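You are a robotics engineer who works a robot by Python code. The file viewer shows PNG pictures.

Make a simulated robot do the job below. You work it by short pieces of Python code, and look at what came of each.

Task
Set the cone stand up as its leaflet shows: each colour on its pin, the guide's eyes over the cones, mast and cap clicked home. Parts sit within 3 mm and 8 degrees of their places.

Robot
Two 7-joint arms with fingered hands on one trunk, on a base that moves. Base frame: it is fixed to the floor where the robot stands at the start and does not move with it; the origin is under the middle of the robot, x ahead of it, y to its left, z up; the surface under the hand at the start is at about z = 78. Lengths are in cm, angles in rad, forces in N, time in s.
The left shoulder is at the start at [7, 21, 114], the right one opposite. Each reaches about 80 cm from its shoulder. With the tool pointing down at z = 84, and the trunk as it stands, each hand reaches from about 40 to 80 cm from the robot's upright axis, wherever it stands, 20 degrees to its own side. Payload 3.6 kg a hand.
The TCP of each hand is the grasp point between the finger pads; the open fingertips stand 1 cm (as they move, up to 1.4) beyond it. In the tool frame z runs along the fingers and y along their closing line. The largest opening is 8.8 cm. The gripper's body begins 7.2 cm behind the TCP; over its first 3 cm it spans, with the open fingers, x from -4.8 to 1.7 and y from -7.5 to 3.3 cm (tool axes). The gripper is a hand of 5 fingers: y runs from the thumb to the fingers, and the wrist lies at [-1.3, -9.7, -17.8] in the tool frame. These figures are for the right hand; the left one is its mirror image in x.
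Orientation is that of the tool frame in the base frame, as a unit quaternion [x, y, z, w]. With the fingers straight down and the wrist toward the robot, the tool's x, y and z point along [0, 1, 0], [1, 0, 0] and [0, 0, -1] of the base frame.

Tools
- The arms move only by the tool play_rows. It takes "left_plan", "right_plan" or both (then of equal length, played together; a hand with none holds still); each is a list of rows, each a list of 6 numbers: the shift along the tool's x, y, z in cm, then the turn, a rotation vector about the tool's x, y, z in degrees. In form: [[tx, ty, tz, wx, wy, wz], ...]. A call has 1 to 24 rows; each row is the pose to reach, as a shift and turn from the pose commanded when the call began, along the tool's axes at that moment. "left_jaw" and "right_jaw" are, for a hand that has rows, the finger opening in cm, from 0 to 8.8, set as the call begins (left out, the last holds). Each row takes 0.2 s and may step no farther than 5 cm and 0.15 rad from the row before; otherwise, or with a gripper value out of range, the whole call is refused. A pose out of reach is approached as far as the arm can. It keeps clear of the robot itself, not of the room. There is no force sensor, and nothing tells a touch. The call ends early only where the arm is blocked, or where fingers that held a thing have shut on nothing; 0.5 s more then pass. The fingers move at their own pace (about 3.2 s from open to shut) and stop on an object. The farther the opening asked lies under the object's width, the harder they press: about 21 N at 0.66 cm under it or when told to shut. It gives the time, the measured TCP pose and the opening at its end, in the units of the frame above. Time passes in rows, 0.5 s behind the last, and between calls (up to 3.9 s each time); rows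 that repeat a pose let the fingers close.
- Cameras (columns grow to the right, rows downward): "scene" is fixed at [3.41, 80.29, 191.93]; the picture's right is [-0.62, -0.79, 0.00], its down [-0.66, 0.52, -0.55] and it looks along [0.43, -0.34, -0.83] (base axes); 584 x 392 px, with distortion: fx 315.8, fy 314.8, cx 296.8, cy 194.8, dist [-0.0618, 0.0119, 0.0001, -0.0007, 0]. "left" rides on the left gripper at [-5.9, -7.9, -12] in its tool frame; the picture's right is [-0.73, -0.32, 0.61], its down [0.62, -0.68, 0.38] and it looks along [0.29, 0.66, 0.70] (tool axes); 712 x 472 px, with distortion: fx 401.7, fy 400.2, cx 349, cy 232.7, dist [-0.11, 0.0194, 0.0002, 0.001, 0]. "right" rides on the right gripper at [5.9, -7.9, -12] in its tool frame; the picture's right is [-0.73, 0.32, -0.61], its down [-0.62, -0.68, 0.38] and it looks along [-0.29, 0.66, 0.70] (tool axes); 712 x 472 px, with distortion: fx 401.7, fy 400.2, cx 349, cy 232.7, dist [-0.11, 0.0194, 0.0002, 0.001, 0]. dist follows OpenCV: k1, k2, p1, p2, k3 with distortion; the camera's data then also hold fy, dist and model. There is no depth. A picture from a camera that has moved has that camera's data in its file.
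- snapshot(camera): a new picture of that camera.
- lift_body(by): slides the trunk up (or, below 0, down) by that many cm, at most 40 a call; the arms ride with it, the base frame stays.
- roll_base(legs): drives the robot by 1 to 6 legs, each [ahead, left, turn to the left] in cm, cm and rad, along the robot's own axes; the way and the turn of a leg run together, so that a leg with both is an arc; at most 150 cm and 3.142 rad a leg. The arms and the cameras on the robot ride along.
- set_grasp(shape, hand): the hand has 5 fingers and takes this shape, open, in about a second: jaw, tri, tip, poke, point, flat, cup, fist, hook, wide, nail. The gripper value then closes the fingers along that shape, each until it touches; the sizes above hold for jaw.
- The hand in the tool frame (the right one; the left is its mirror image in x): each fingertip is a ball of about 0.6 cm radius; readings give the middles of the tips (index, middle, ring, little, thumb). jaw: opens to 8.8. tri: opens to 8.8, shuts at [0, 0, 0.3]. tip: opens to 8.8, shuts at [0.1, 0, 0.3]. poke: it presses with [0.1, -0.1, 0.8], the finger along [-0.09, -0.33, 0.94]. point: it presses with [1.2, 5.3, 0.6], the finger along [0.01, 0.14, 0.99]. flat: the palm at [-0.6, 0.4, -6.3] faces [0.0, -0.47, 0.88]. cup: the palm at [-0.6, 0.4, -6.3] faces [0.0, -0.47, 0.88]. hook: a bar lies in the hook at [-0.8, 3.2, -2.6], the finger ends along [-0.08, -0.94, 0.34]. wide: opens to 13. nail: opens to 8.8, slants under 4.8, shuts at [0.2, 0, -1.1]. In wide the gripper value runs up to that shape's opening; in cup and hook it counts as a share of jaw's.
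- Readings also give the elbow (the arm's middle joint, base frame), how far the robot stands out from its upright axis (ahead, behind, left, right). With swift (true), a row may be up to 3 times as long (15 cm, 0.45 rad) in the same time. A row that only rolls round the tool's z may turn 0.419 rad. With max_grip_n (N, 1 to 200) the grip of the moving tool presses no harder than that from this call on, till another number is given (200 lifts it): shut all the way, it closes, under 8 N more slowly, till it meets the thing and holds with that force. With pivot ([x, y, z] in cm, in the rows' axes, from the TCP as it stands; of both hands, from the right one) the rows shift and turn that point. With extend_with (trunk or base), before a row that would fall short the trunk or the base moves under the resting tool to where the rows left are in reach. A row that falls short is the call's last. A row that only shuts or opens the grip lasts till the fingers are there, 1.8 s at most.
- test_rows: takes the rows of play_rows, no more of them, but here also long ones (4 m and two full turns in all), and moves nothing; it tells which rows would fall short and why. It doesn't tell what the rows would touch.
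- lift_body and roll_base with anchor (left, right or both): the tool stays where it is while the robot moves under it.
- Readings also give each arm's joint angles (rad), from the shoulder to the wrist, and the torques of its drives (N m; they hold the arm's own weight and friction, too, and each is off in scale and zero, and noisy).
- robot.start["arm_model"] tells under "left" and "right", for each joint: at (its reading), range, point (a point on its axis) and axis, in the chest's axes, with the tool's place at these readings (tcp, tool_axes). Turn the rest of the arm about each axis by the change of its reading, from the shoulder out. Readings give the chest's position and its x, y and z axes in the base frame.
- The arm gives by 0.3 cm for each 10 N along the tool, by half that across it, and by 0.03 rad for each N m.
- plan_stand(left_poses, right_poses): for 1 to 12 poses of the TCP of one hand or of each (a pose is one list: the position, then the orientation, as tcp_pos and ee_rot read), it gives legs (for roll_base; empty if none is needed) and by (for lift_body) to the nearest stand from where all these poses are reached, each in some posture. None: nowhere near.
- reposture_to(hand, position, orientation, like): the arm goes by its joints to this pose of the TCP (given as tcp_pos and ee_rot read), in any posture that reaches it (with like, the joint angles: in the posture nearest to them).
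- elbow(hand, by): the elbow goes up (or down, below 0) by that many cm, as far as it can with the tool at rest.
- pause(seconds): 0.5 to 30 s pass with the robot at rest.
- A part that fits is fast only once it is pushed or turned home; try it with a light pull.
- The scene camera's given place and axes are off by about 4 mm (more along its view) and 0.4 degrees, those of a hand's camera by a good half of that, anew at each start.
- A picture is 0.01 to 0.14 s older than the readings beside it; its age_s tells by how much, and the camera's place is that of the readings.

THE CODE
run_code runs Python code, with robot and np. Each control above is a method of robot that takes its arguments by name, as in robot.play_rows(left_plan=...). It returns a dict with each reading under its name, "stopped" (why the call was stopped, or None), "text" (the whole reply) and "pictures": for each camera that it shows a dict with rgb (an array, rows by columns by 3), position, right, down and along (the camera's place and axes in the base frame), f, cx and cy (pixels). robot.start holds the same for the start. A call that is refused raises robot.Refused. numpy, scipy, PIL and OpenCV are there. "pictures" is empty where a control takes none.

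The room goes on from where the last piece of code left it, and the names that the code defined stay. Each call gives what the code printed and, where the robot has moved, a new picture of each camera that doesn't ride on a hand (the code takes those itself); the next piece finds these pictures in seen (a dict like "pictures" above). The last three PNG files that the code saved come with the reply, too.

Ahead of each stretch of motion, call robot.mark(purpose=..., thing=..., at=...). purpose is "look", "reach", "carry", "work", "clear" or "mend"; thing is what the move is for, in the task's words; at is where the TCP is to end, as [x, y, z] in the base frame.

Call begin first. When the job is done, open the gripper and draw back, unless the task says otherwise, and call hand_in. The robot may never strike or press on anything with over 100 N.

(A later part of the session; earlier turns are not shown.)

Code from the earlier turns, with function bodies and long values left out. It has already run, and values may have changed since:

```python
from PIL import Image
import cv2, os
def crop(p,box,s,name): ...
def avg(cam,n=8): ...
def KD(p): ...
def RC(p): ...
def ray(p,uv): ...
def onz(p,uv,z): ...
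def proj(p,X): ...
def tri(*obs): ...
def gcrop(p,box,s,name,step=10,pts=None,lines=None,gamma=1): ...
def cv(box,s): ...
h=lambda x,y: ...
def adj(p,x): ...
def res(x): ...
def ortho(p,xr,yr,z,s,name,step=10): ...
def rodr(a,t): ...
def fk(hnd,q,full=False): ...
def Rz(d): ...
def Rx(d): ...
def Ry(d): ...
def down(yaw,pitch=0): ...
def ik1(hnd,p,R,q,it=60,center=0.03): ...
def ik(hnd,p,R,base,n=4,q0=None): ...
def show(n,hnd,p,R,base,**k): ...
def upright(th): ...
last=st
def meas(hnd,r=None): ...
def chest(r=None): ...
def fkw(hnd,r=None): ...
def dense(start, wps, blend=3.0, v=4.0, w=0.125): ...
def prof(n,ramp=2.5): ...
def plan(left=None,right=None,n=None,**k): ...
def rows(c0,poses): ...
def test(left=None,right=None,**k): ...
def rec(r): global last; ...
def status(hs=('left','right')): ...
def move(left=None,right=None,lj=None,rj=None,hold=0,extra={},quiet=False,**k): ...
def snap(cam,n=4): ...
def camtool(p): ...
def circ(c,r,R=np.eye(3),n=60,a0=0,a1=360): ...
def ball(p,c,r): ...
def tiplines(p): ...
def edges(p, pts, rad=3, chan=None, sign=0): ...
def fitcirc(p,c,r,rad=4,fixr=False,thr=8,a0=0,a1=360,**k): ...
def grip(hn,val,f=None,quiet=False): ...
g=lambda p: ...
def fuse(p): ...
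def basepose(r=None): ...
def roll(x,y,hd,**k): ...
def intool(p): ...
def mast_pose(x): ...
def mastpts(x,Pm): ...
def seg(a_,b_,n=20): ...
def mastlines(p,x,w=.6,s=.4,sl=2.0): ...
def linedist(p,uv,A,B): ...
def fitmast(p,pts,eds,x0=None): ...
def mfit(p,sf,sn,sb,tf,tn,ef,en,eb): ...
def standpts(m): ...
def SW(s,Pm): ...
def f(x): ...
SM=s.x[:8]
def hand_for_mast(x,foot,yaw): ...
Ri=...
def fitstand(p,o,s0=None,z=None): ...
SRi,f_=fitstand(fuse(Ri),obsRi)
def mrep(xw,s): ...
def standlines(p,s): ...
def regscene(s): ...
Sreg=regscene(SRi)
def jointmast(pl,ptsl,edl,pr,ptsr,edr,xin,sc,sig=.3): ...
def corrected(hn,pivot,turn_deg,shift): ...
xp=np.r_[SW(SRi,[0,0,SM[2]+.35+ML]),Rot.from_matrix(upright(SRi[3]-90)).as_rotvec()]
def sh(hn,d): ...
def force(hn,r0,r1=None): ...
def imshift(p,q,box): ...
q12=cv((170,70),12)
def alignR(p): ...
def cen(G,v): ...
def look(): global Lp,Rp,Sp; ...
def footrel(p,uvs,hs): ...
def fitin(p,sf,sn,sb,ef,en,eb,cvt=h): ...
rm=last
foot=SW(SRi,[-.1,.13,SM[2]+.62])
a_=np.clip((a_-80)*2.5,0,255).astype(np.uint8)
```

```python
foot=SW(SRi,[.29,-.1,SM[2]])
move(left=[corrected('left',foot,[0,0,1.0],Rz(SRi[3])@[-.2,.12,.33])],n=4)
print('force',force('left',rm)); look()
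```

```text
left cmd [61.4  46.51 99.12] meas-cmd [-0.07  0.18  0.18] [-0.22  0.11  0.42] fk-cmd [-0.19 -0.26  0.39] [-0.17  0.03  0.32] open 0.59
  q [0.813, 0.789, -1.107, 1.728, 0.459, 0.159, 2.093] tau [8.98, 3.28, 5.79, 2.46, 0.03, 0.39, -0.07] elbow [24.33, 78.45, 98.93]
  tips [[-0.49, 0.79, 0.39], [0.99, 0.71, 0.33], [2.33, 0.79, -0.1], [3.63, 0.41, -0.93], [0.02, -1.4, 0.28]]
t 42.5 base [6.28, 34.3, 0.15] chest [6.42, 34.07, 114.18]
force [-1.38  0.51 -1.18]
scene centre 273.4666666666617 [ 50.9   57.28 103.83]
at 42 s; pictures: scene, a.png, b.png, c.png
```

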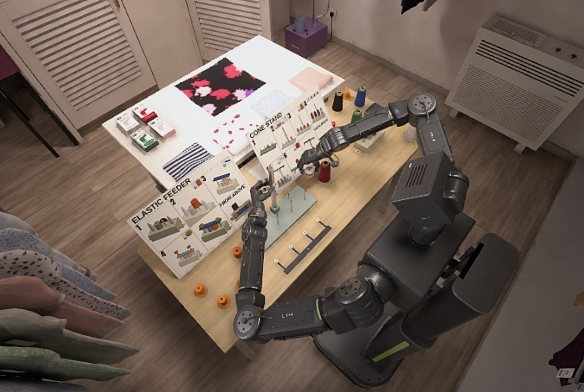

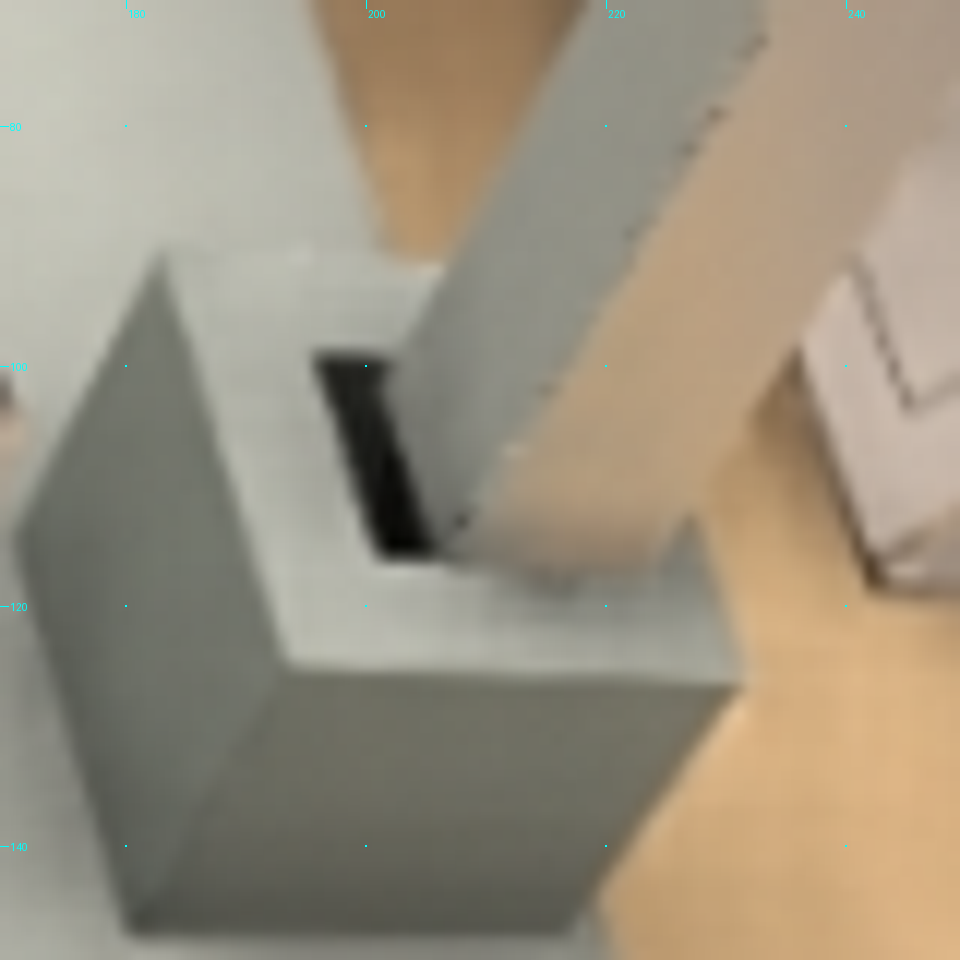

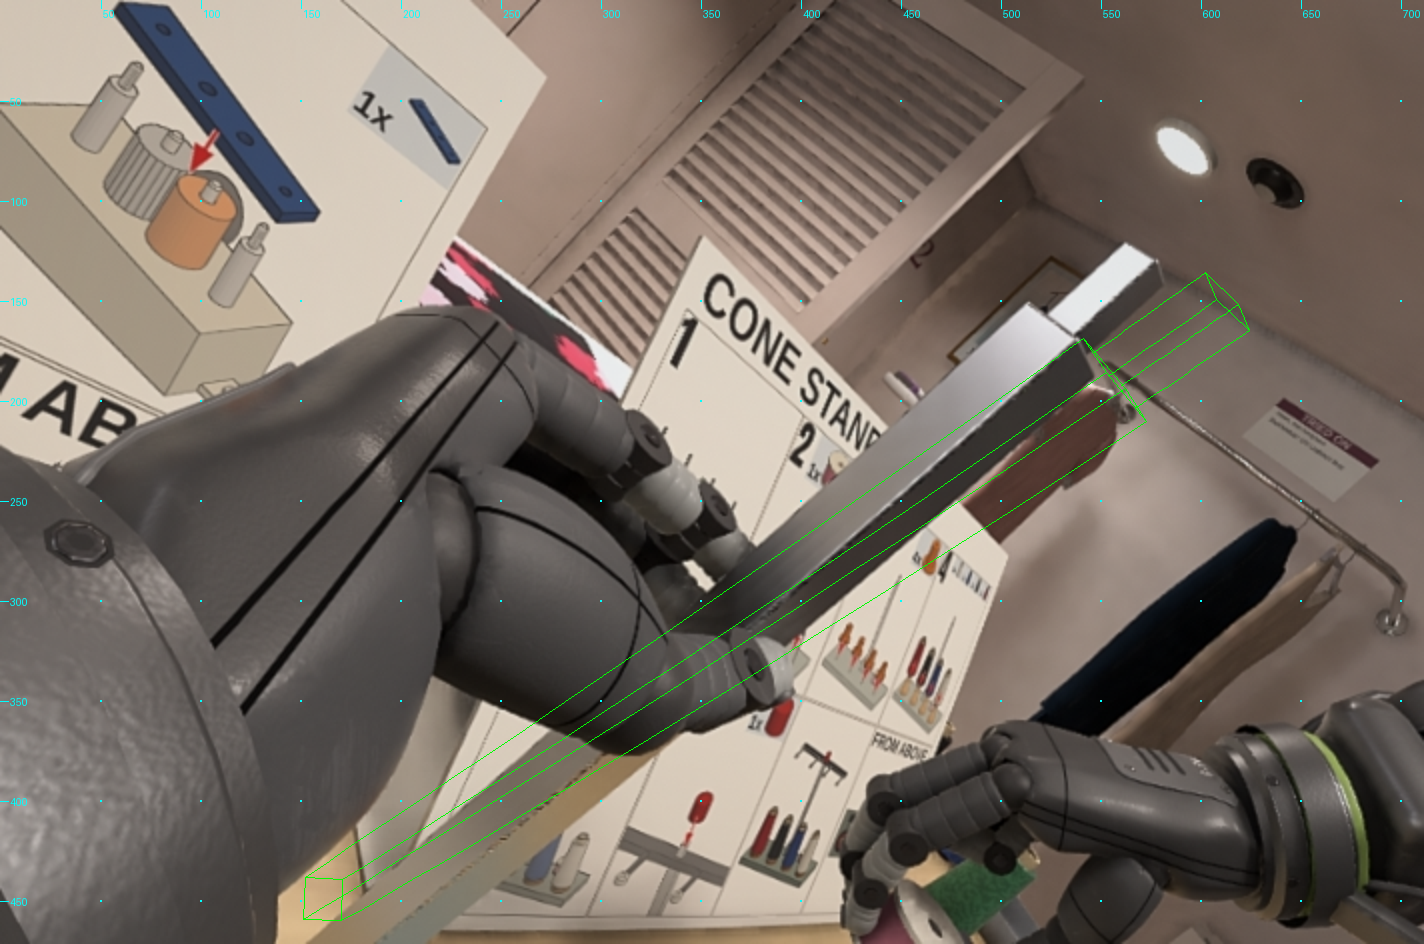

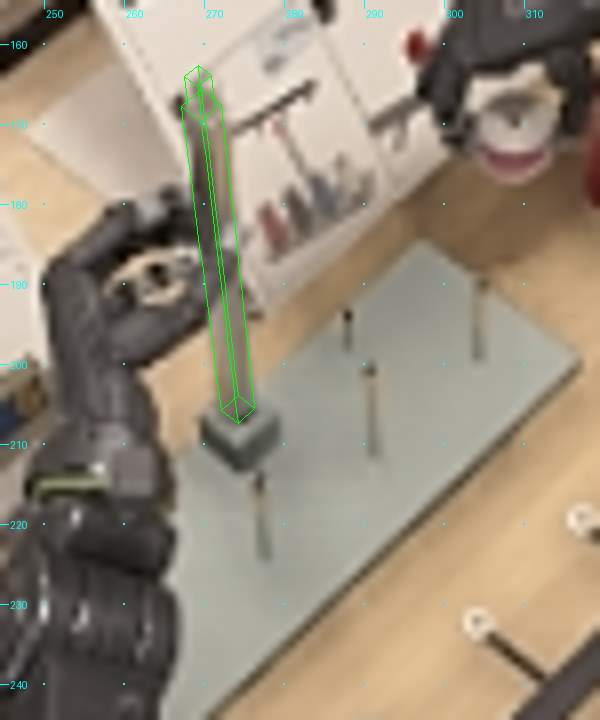

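```python
move(left=[sh('left',Rz(SRi[3])@[-.12,.08,.25])],n=3)
print('force',force('left',rm)); look()
```

```text
left cmd [61.27 46.57 99.37] meas-cmd [-0.06  0.12  0.14] [-0.22  0.11  0.42] fk-cmd [-0.15 -0.25  0.41] [-0.18 -0.05  0.36] open 0.56
  q [0.813, 0.794, -1.103, 1.737, 0.461, 0.154, 2.093] tau [9.49, 3.43, 6.31, 2.62, 0.1, 0.53, -0.02] elbow [24.25, 78.31, 98.86]
  tips [[-0.49, 0.79, 0.39], [1.02, 0.88, 0.3], [2.33, 0.79, -0.1], [3.63, 0.41, -0.93], [0.11, -1.39, 0.33]]
t 43.3 base [6.28, 34.3, 0.15] chest [6.44, 34.08, 114.19]
force [-1.43  1.   -0.13]
scene centre 272.9599999999955 [ 50.78  57.3  104.06]
at 43 s; pictures: scene, a.png, b.png, c.png
```

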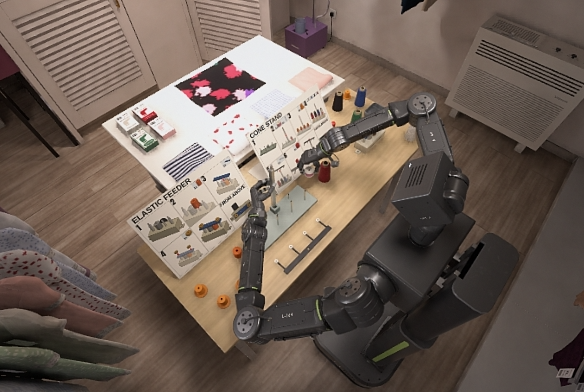

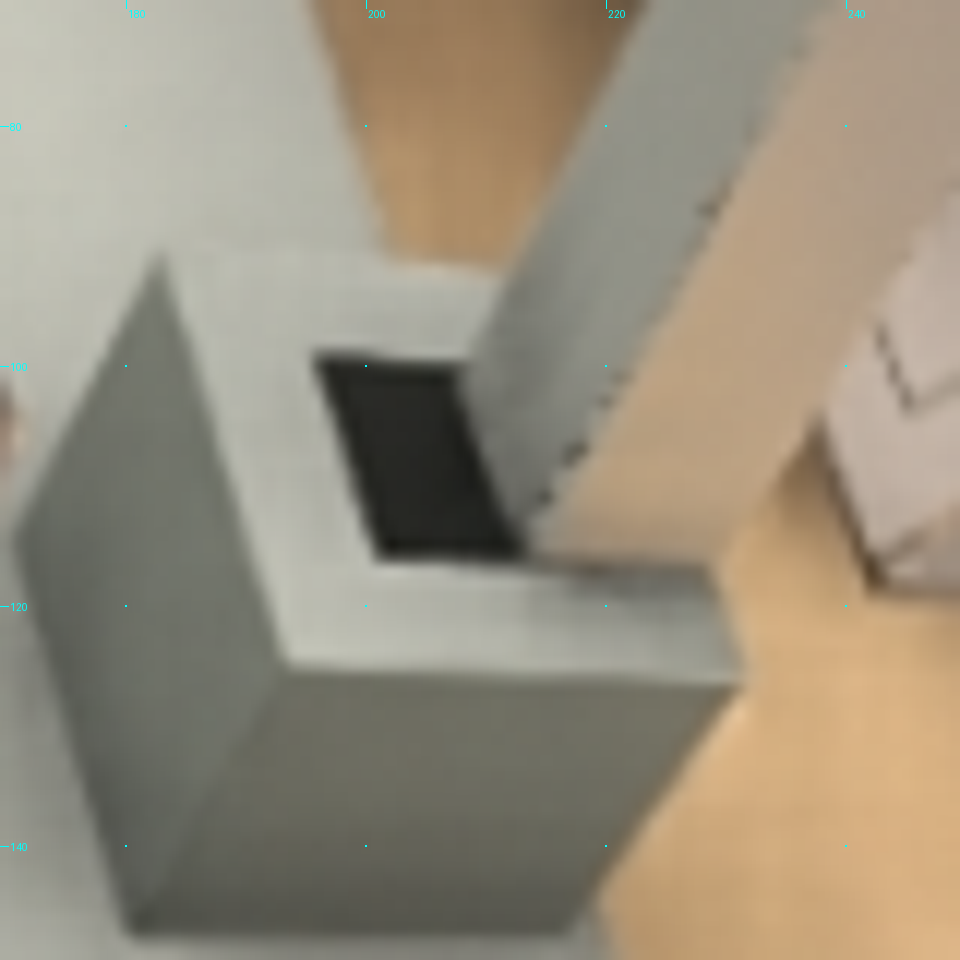

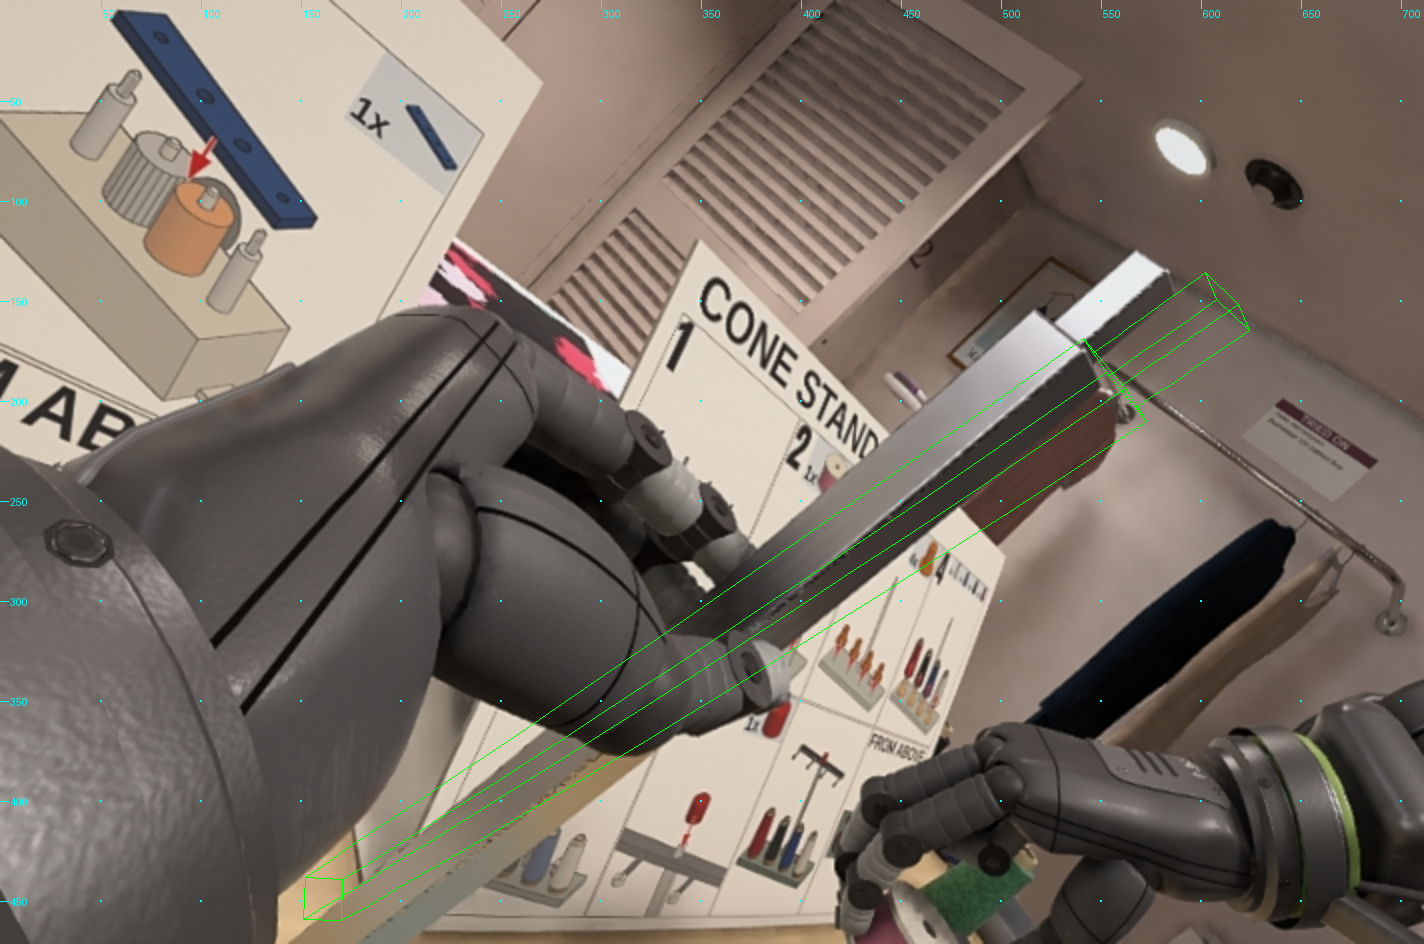

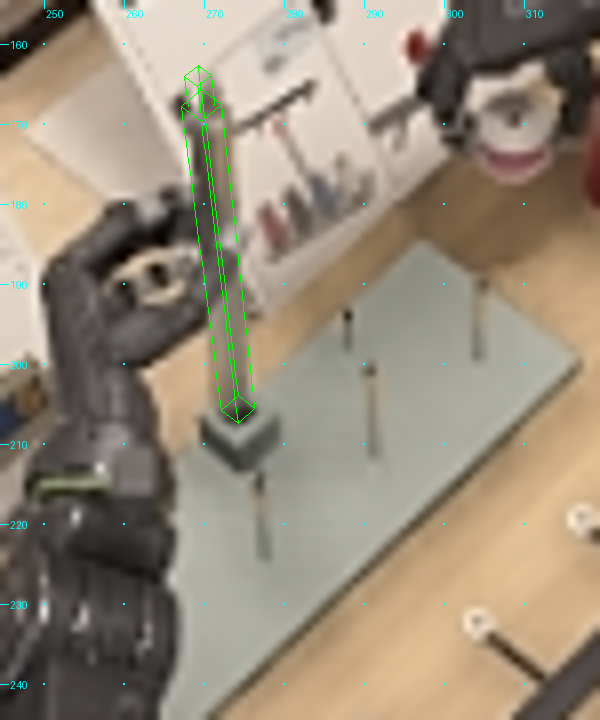

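```python
footrel(Rp,[q12(456,375),q12(530,552),q12(722,566)],[0,.1,.2,.3])
move(left=[sh('left',Rz(SRi[3])@[-.68,.14,0])],n=4)
print('force',force('left',rm)); look()
```

```text
h 0 corners [[0.17, 0.67], [0.28, -0.61], [1.56, -0.64]] centre [0.87 0.02] scene [272.15 200.06]
 h 0.1 corners [[0.11, 0.59], [0.22, -0.69], [1.49, -0.72]] centre [ 0.8  -0.06] scene [272.41 200.03]
 h 0.2 corners [[0.05, 0.51], [0.16, -0.76], [1.42, -0.79]] centre [ 0.74 -0.14] scene [272.66 200.  ]
 h 0.3 corners [[-0.01, 0.43], [0.1, -0.84], [1.36, -0.86]] centre [ 0.67 -0.22] scene [272.92 199.97]
left cmd [60.58 46.6  99.37] meas-cmd [0.08 0.04 0.25] [-0.33 -0.01  0.42] fk-cmd [-0.07 -0.28  0.48] [-0.12 -0.08  0.43] open 0.56
  q [0.791, 0.805, -1.084, 1.765, 0.463, 0.141, 2.082] tau [9.39, 3.46, 5.99, 2.68, 0.15, 0.49, -0.05] elbow [23.92, 79.03, 98.6]
  tips [[-0.49, 0.79, 0.39], [1.02, 0.88, 0.3], [2.33, 0.79, -0.1], [3.63, 0.41, -0.93], [0.11, -1.39, 0.33]]
t 44.4 base [6.28, 34.3, 0.15] chest [6.43, 34.08, 114.19]
force [-1.62  0.82 -0.53]
scene centre 273.97666666666123 [ 50.04  57.17 104.22]
at 44 s; pictures: scene, a.png, b.png, c.png
```

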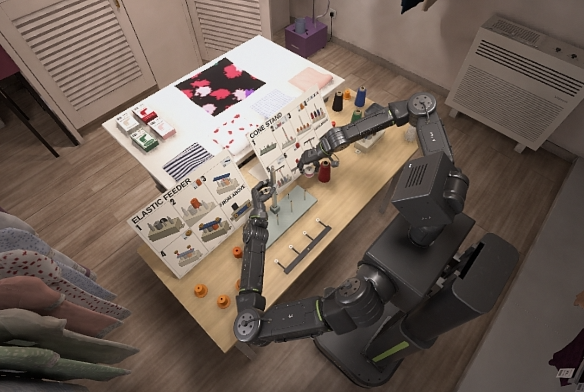

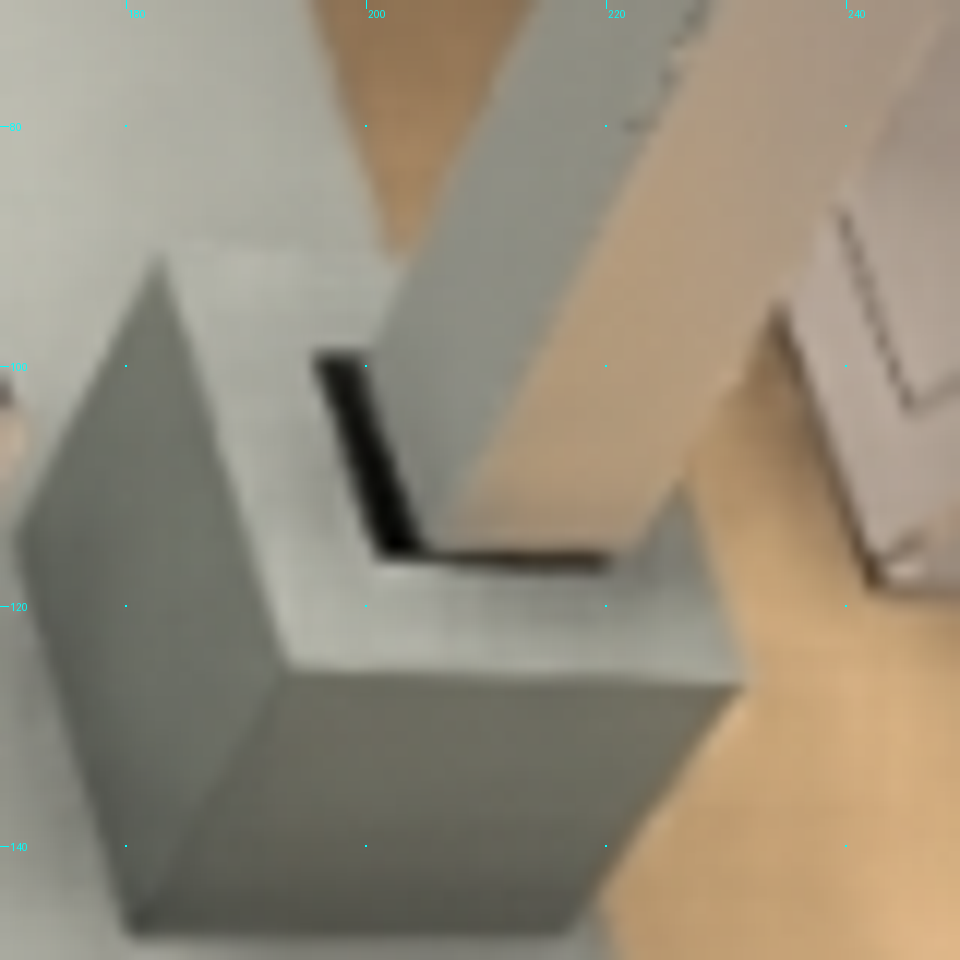

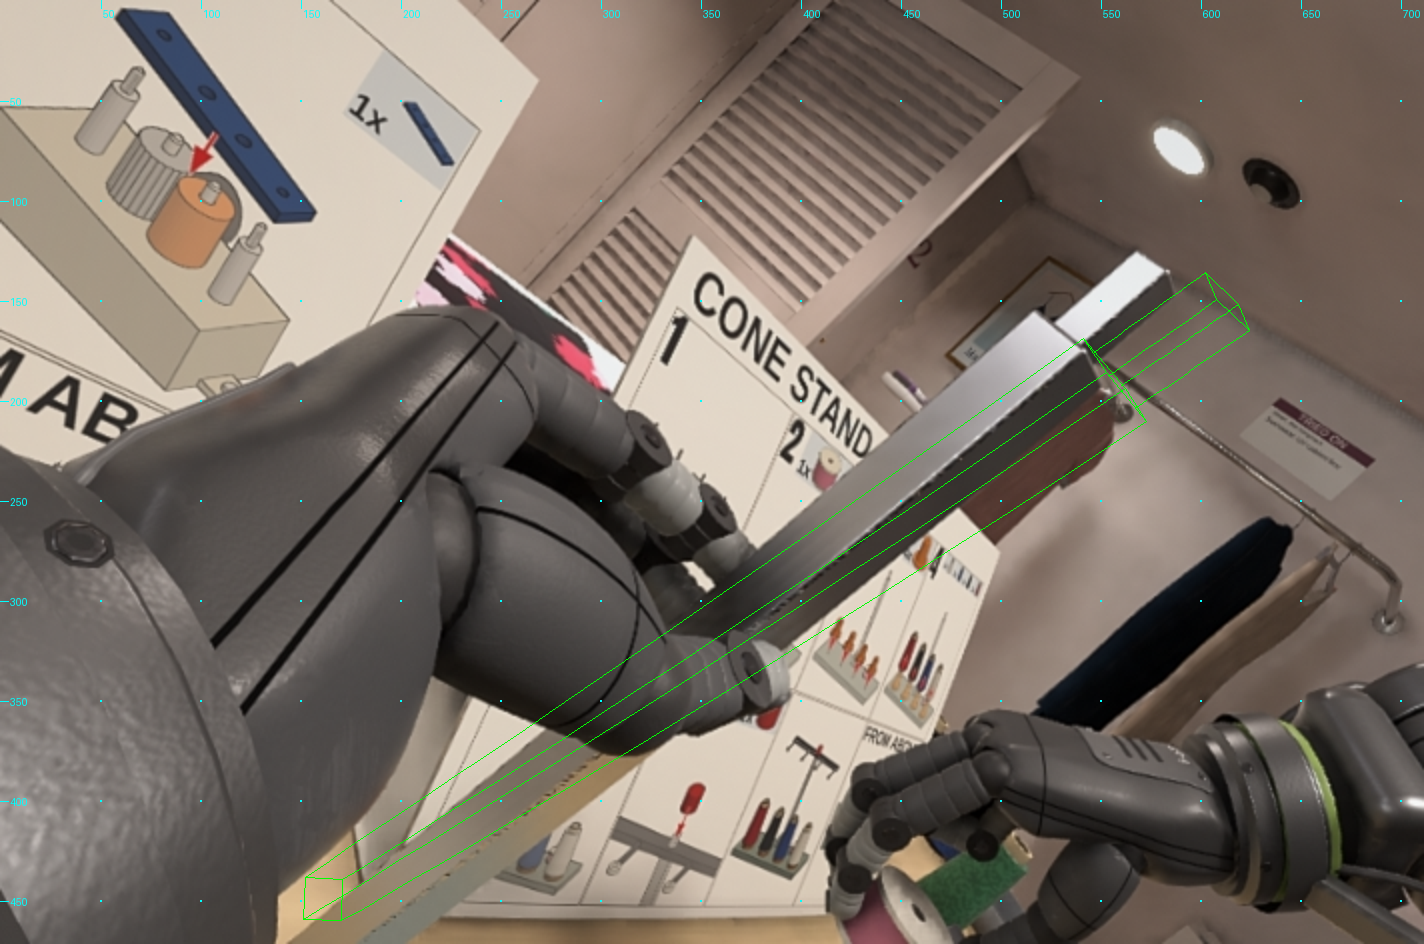

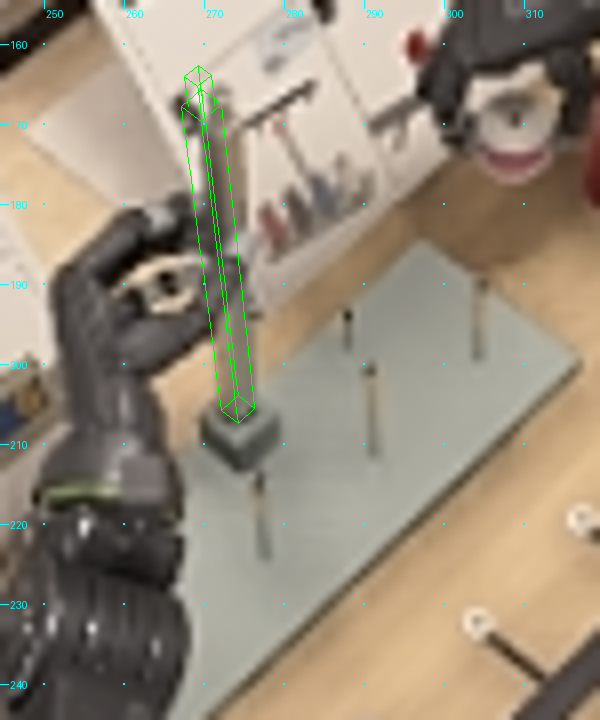

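```python
footrel(Rp,[q12(357,372),q12(424,551),q12(622,553)],[.1,.2,.3])
move(left=[sh('left',Rz(SRi[3])@[-.12,.11,-.03]),sh('left',Rz(SRi[3])@[-.14,.11,-.55])],n=6,blend=0)
print('force',force('left',rm)); look()
```

```text
h 0.1 corners [[-0.53, 0.56], [-0.47, -0.72], [0.83, -0.66]] centre [ 0.15 -0.05] scene [273.55 200.98]
 h 0.2 corners [[-0.59, 0.48], [-0.53, -0.8], [0.77, -0.73]] centre [ 0.09 -0.13] scene [273.8  200.95]
 h 0.3 corners [[-0.65, 0.4], [-0.58, -0.87], [0.7, -0.81]] centre [ 0.03 -0.21] scene [274.05 200.92]
left cmd [60.42 46.69 98.82] meas-cmd [-0.06  0.21  0.31] [-0.22  0.11  0.42] fk-cmd [-0.19 -0.24  0.44] [-0.11 -0.14  0.31] open 0.56
  q [0.775, 0.808, -1.082, 1.763, 0.461, 0.155, 2.073] tau [9.53, 3.51, 5.99, 2.84, 0.11, 0.59, -0.05] elbow [23.73, 78.64, 98.47]
  tips [[-0.49, 0.79, 0.39], [0.89, 0.83, 0.26], [2.33, 0.81, 0.01], [3.63, 0.41, -0.93], [0.11, -1.39, 0.33]]
t 45.9 base [6.28, 34.3, 0.15] chest [6.44, 34.08, 114.19]
force [-2.29  0.93 -0.33]
scene centre nan [ 49.86  57.45 103.56]
at 46 s; pictures: scene, a.png, b.png, c.png
```

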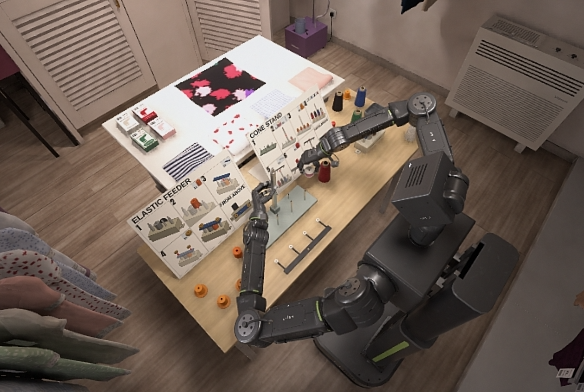

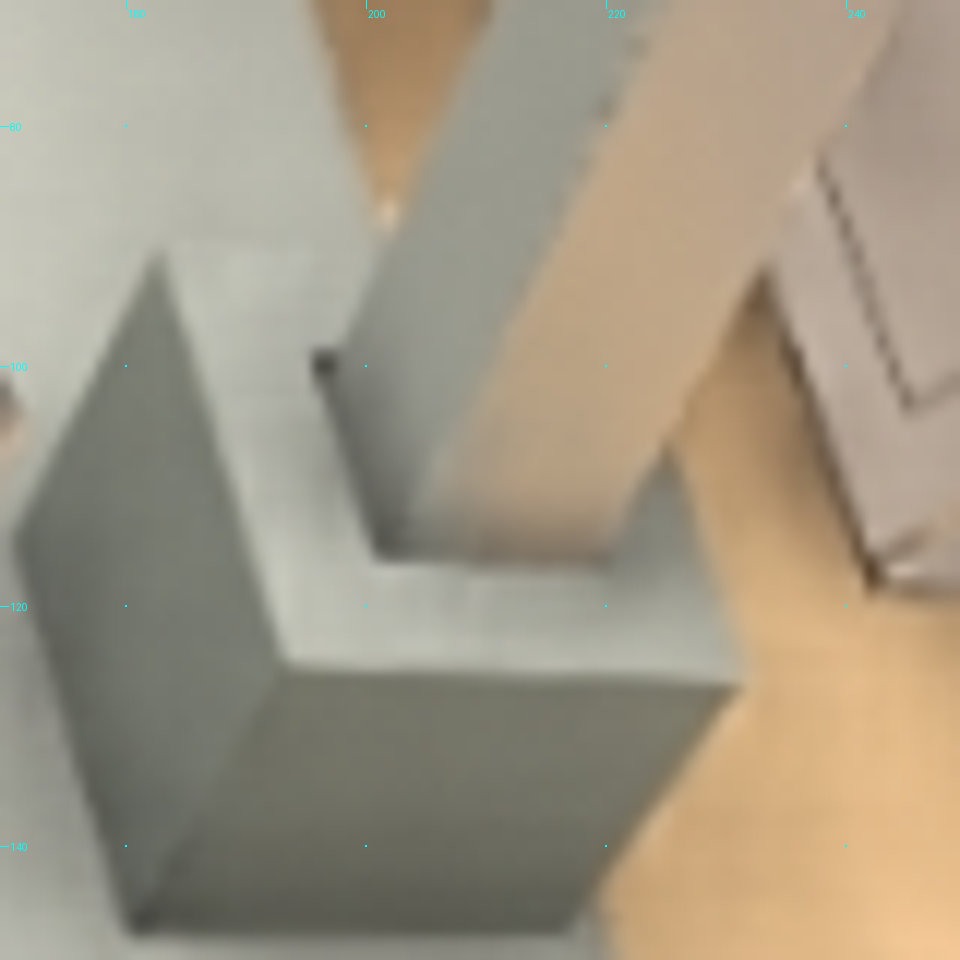

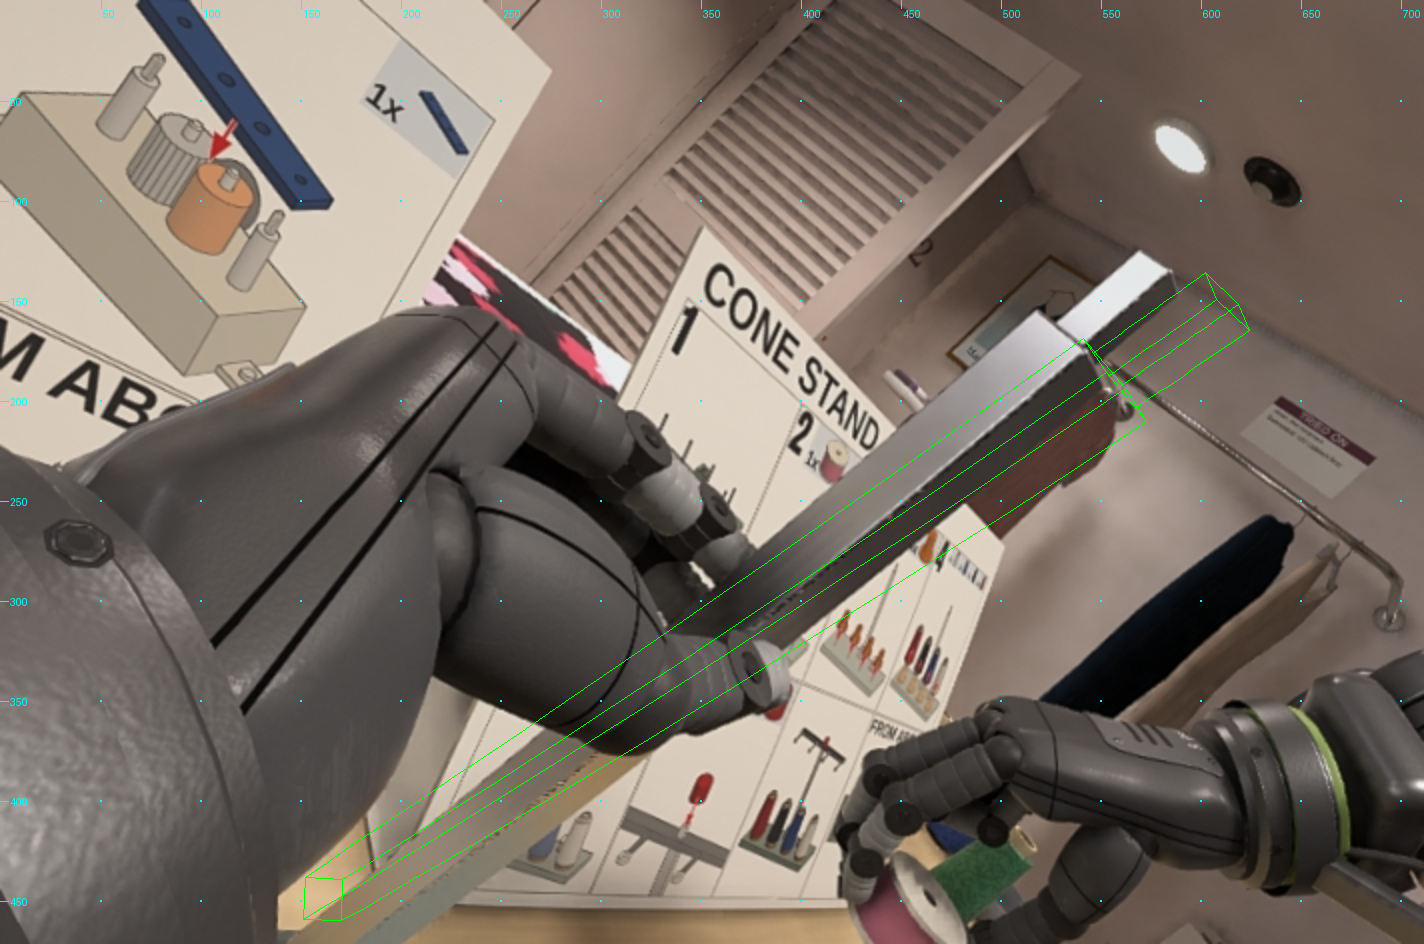

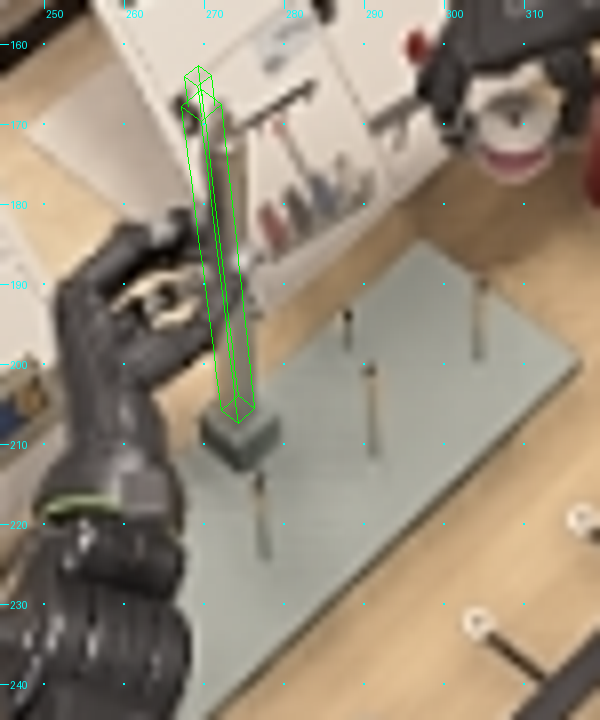

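```python
rm=last
foot=SW(SRi,[0,0,SM[2]])
w1=corrected('left',foot,[0,1.5,0],[0,0,-.6]);w2=corrected('left',foot,[.3,3.5,-1],[0,0,-1.3]);w3=corrected('left',foot,[.3,3.5,-1],[0,0,-2.35])
move(left=[w1,w2,w3],n=8,blend=.5)
def look2():
    global Lp,Rp
    Lp=snap('left');Rp=snap('right')
    gcrop(Rp,(160,0,300,160),6,'a.png',20,lines=[l+alignR(Rp) for l in mastlines(fuse(Ri),xp,w=.64)])
    gcrop(Lp,(0,0,712,472),2,'b.png',50)
    print('force',force('left',rm),Lp['position'])
look2()
```

```text
left cmd [61.45 46.61 96.5 ] meas-cmd [-0.14  0.21  0.17] [-0.09 -0.08  0.44] fk-cmd [-0.17 -0.17  0.37] [ 0.01 -0.02  0.42] open 0.56
  q [0.843, 0.794, -1.19, 1.682, 0.469, 0.192, 2.126] tau [9.9, 2.4, 5.98, 2.25, 0.11, 0.52, -0.04] elbow [24.54, 78.68, 99.41]
  tips [[-0.49, 0.79, 0.39], [0.89, 0.83, 0.26], [2.37, 0.71, -0.06], [3.63, 0.41, -0.93], [0.02, -1.33, 0.34]]
t 48.0 base [6.28, 34.3, 0.15] chest [6.44, 34.08, 114.19]
force [ 1.99 -1.26 -0.04] [ 51.37  57.4  101.94]
at 48 s; pictures: scene, a.png, b.png
```

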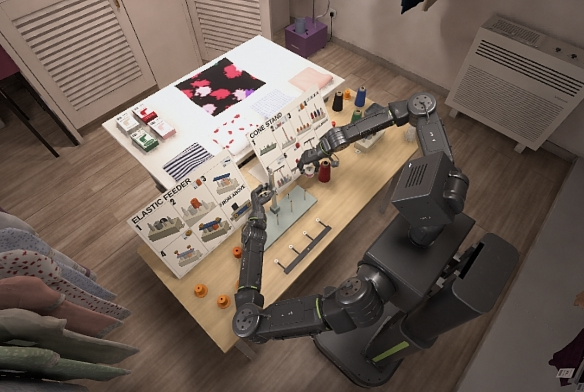

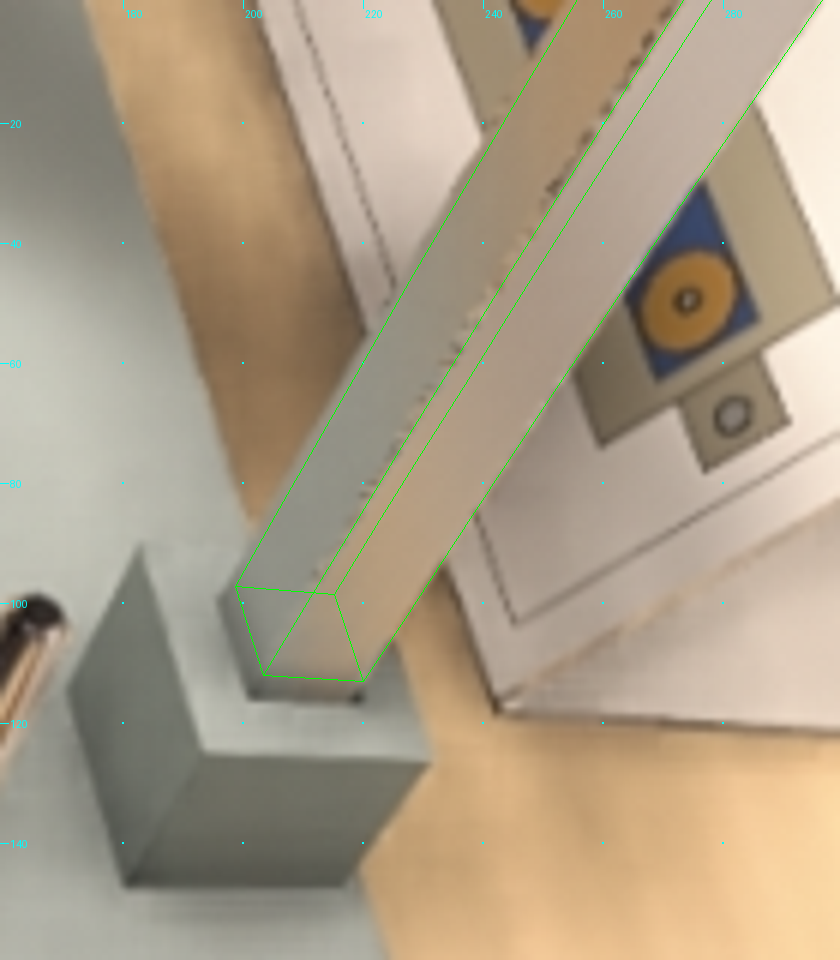

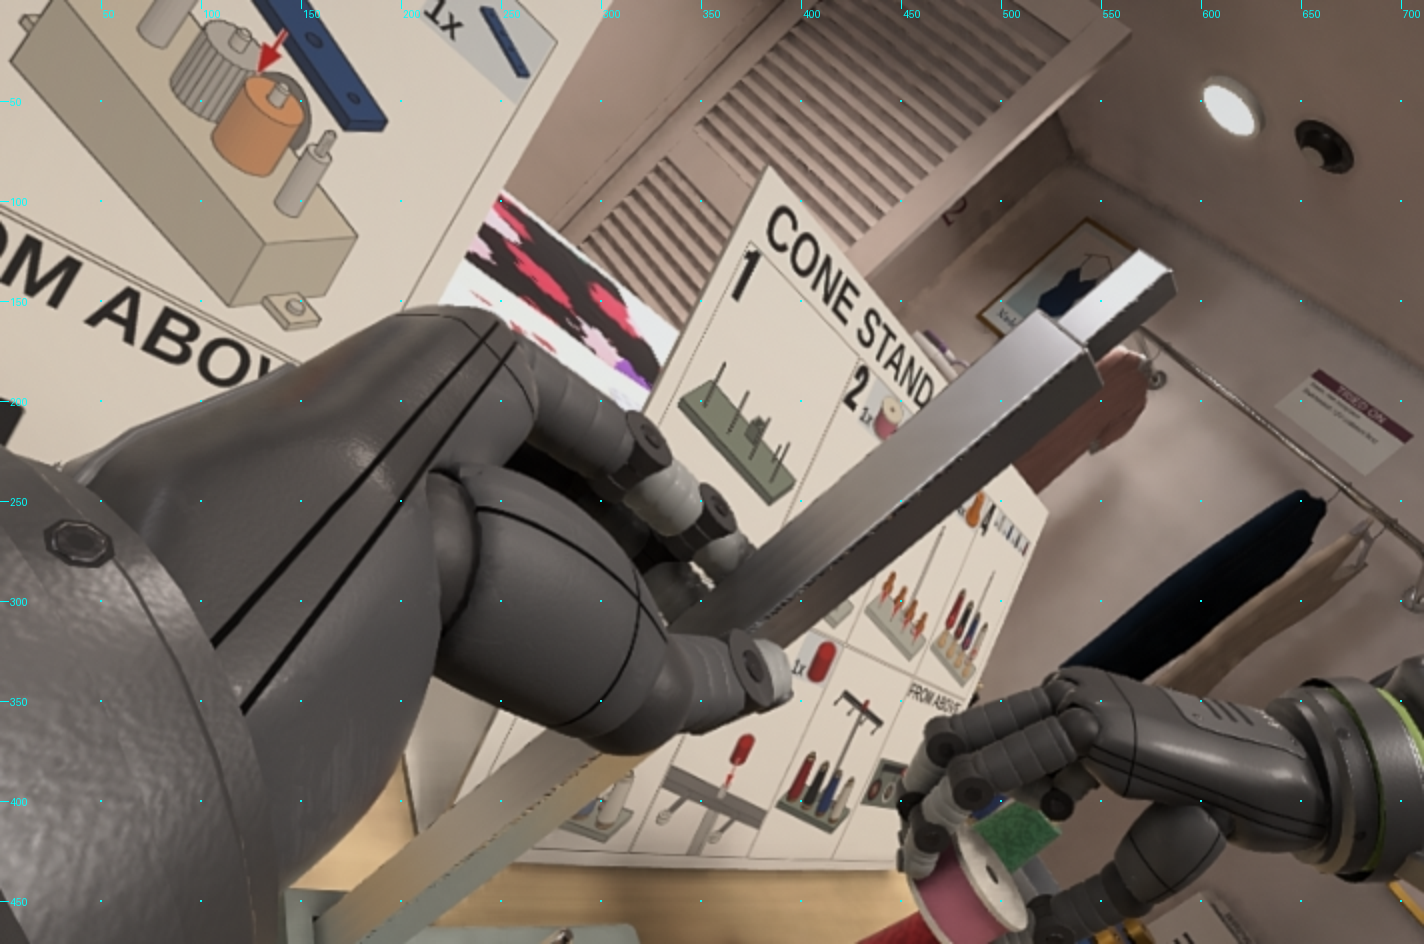

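```python
robot.mark(purpose='work',thing='mast',at=[61.45,46.6,95.0])
rm=last; Lq0=Lp
def topz(p,ref=None,uv0=h(1087,346)):
    # height of the mast's shoulder, from the left camera
    ref=ref or Lq0; x0,y0=int(uv0[0]),int(uv0[1]); A=g(ref)[y0-22:y0+16,x0-26:x0+10]; B=g(p)[y0-70:y0+50,x0-60:x0+70]
    m=cv2.matchTemplate(B,A,cv2.TM_CCOEFF_NORMED); m=cv2.resize(m,None,fx=5,fy=5,interpolation=cv2.INTER_CUBIC); _,mx,_,loc=cv2.minMaxLoc(m)
    d=(np.array(loc)+.5)/5-.5+[-60+26,-70+22]; o,r_=ray(fuse(p),np.array(uv0)+d)
    o0,r0_=ray(fuse(ref),uv0); X0=o0+r0_*13.9; t=((X0-o)[:2]@r_[:2])/(r_[:2]@r_[:2]); return (o+r_*t)[2].round(2),d,round(mx,2)
print(topz(Lp))
for i in range(2):
    move(left=[sh('left',[0,0,-.75])],n=3,extra={'max_grip_n':18}); look2(); print(topz(Lp))
    if force('left',rm)[2]<-20: break
```

```text
(np.float64(104.58), array([0., 0.]), 1.0)
left cmd [61.45 46.61 95.75] meas-cmd [-0.03  0.23  0.59] [-0.24 -0.38  0.27] fk-cmd [-0.13 -0.2   0.77] [-0.14 -0.38  0.34] open 0.38
  q [0.836, 0.785, -1.19, 1.665, 0.466, 0.209, 2.119] tau [7.66, 3.27, 2.94, 1.11, -0.19, -0.29, -0.11] elbow [24.75, 78.29, 99.07]
  tips [[-0.06, 0.77, 0.33], [0.98, 0.61, 0.4], [2.37, 0.71, -0.06], [3.64, 0.27, -1.05], [-0.02, -1.28, 0.22]]
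t 48.8 base [6.28, 34.3, 0.15] chest [6.37, 34.06, 114.2]
force [-1.22  0.41 -5.48] [ 51.4   57.61 101.54]
(np.float64(104.31), array([-0.6, -2.4]), 0.99)
left cmd [61.45 46.61 95.  ] meas-cmd [0.02 0.25 0.72] [-0.46 -0.51  0.38] fk-cmd [-0.19 -0.02  0.96] [-0.22 -0.55  0.36] open 0.32
  q [0.805, 0.77, -1.159, 1.649, 0.379, 0.216, 2.182] tau [4.39, 3.69, -0.22, 0.56, -0.66, -0.96, -0.33] elbow [24.68, 77.82, 98.48]
  tips [[-0.36, 0.79, 0.39], [1.01, 0.76, 0.36], [2.37, 0.71, -0.06], [3.64, 0.27, -1.05], [-0.31, -1.26, 0.27]]
t 50.0 base [6.28, 34.3, 0.15] chest [6.25, 34.26, 114.16]
force [ -3.08  -0.78 -11.65] [ 51.43  57.51 100.87]
(np.float64(104.11), array([ 10.2, -12.4]), 0.97)
at 50 s; pictures: scene, a.png, b.png
```

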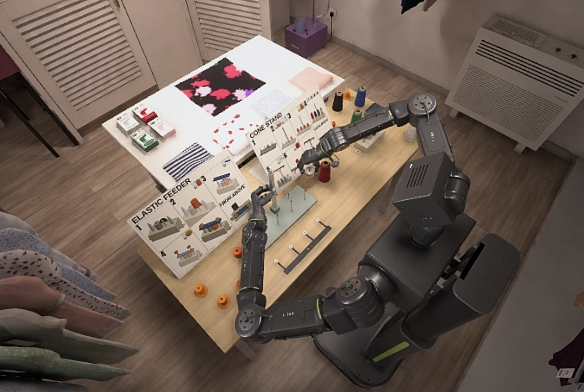

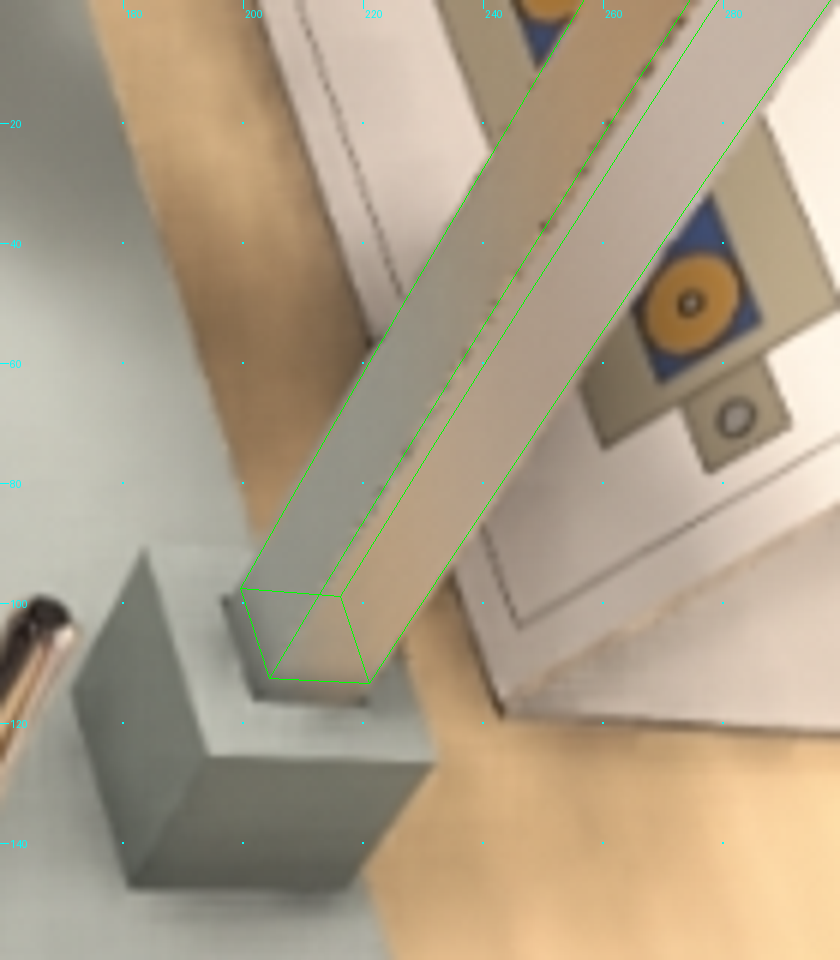

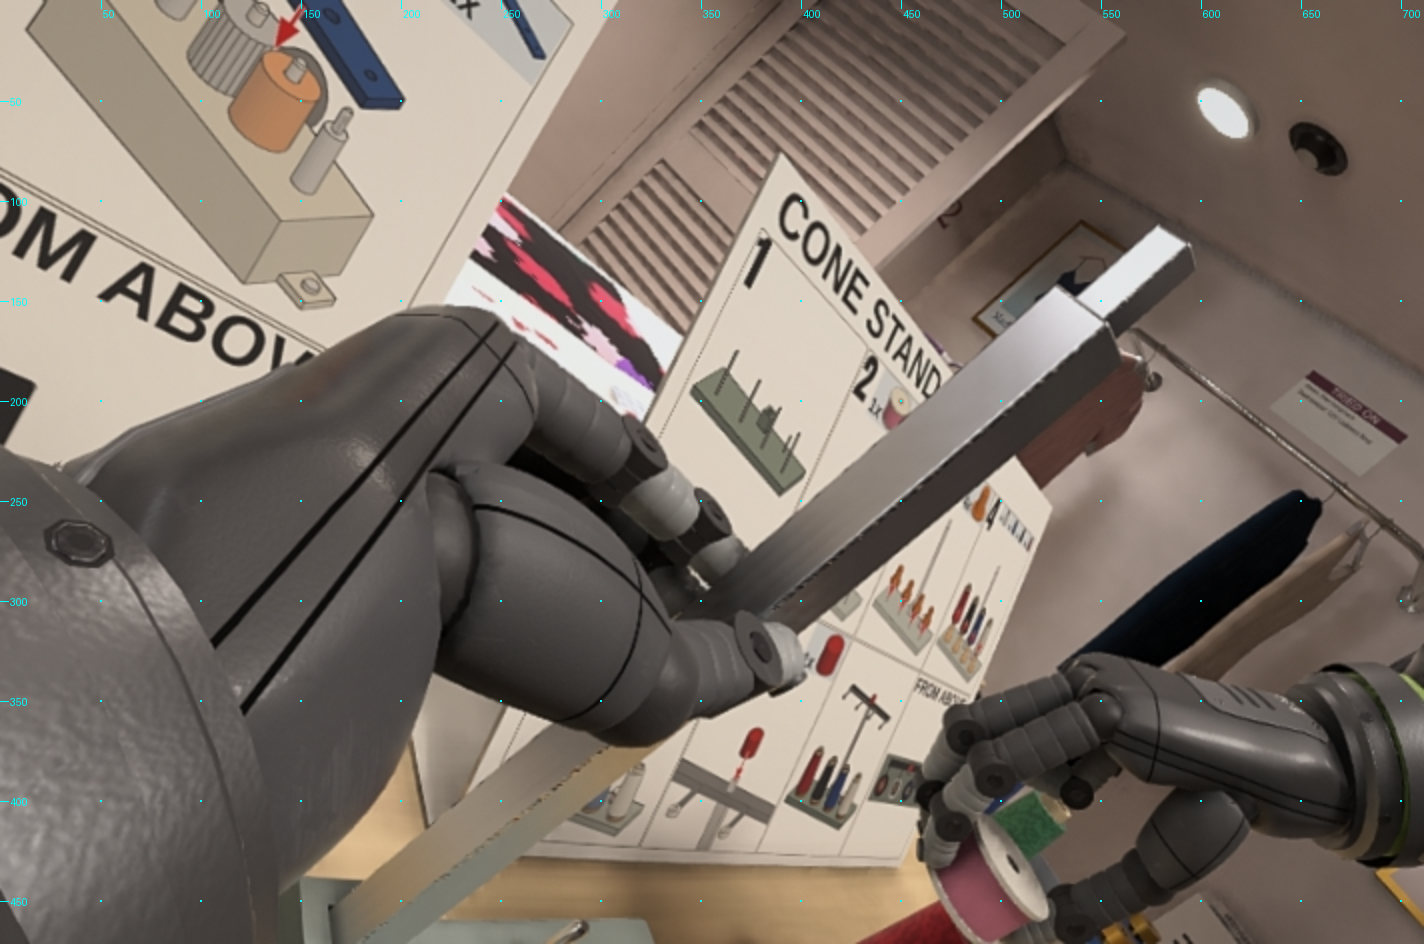

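```python
Lq1=Lp; Sq1=dict(Sreg,rgb=snap('scene',10)['rgb'])
move(left=[sh('left',[0,0,-.9])],n=4,extra={'max_grip_n':200}); look2(); print(topz(Lp))
Sq2=dict(Sreg,rgb=snap('scene',10)['rgb']); print(imshift(Sq1,Sq2,(265,163,274,176)))
```

```text
left cmd [61.45 46.61 94.1 ] meas-cmd [-0.16  0.07  0.84] [-0.32 -0.73  0.27] fk-cmd [-0.29 -0.05  0.93] [-0.25 -0.75  0.34] open 0.35
  q [0.785, 0.759, -1.155, 1.628, 0.375, 0.237, 2.166] tau [3.49, 4.2, -1.94, -0.73, -0.82, -1.41, -0.26] elbow [24.52, 77.73, 97.9]
  tips [[-0.14, 0.86, 0.25], [1.01, 0.76, 0.36], [2.35, 0.81, 0.06], [3.64, 0.27, -1.05], [-0.53, -1.22, 0.34]]
t 51.4 base [6.28, 34.3, 0.15] chest [6.2, 34.24, 114.16]
force [ -3.56   0.15 -14.43] [ 51.15  57.46 100.08]
(np.float64(104.16), array([ 26.4, -31.6]), 0.95)
[-0.    0.05]
at 51 s; pictures: scene, a.png, b.png
```

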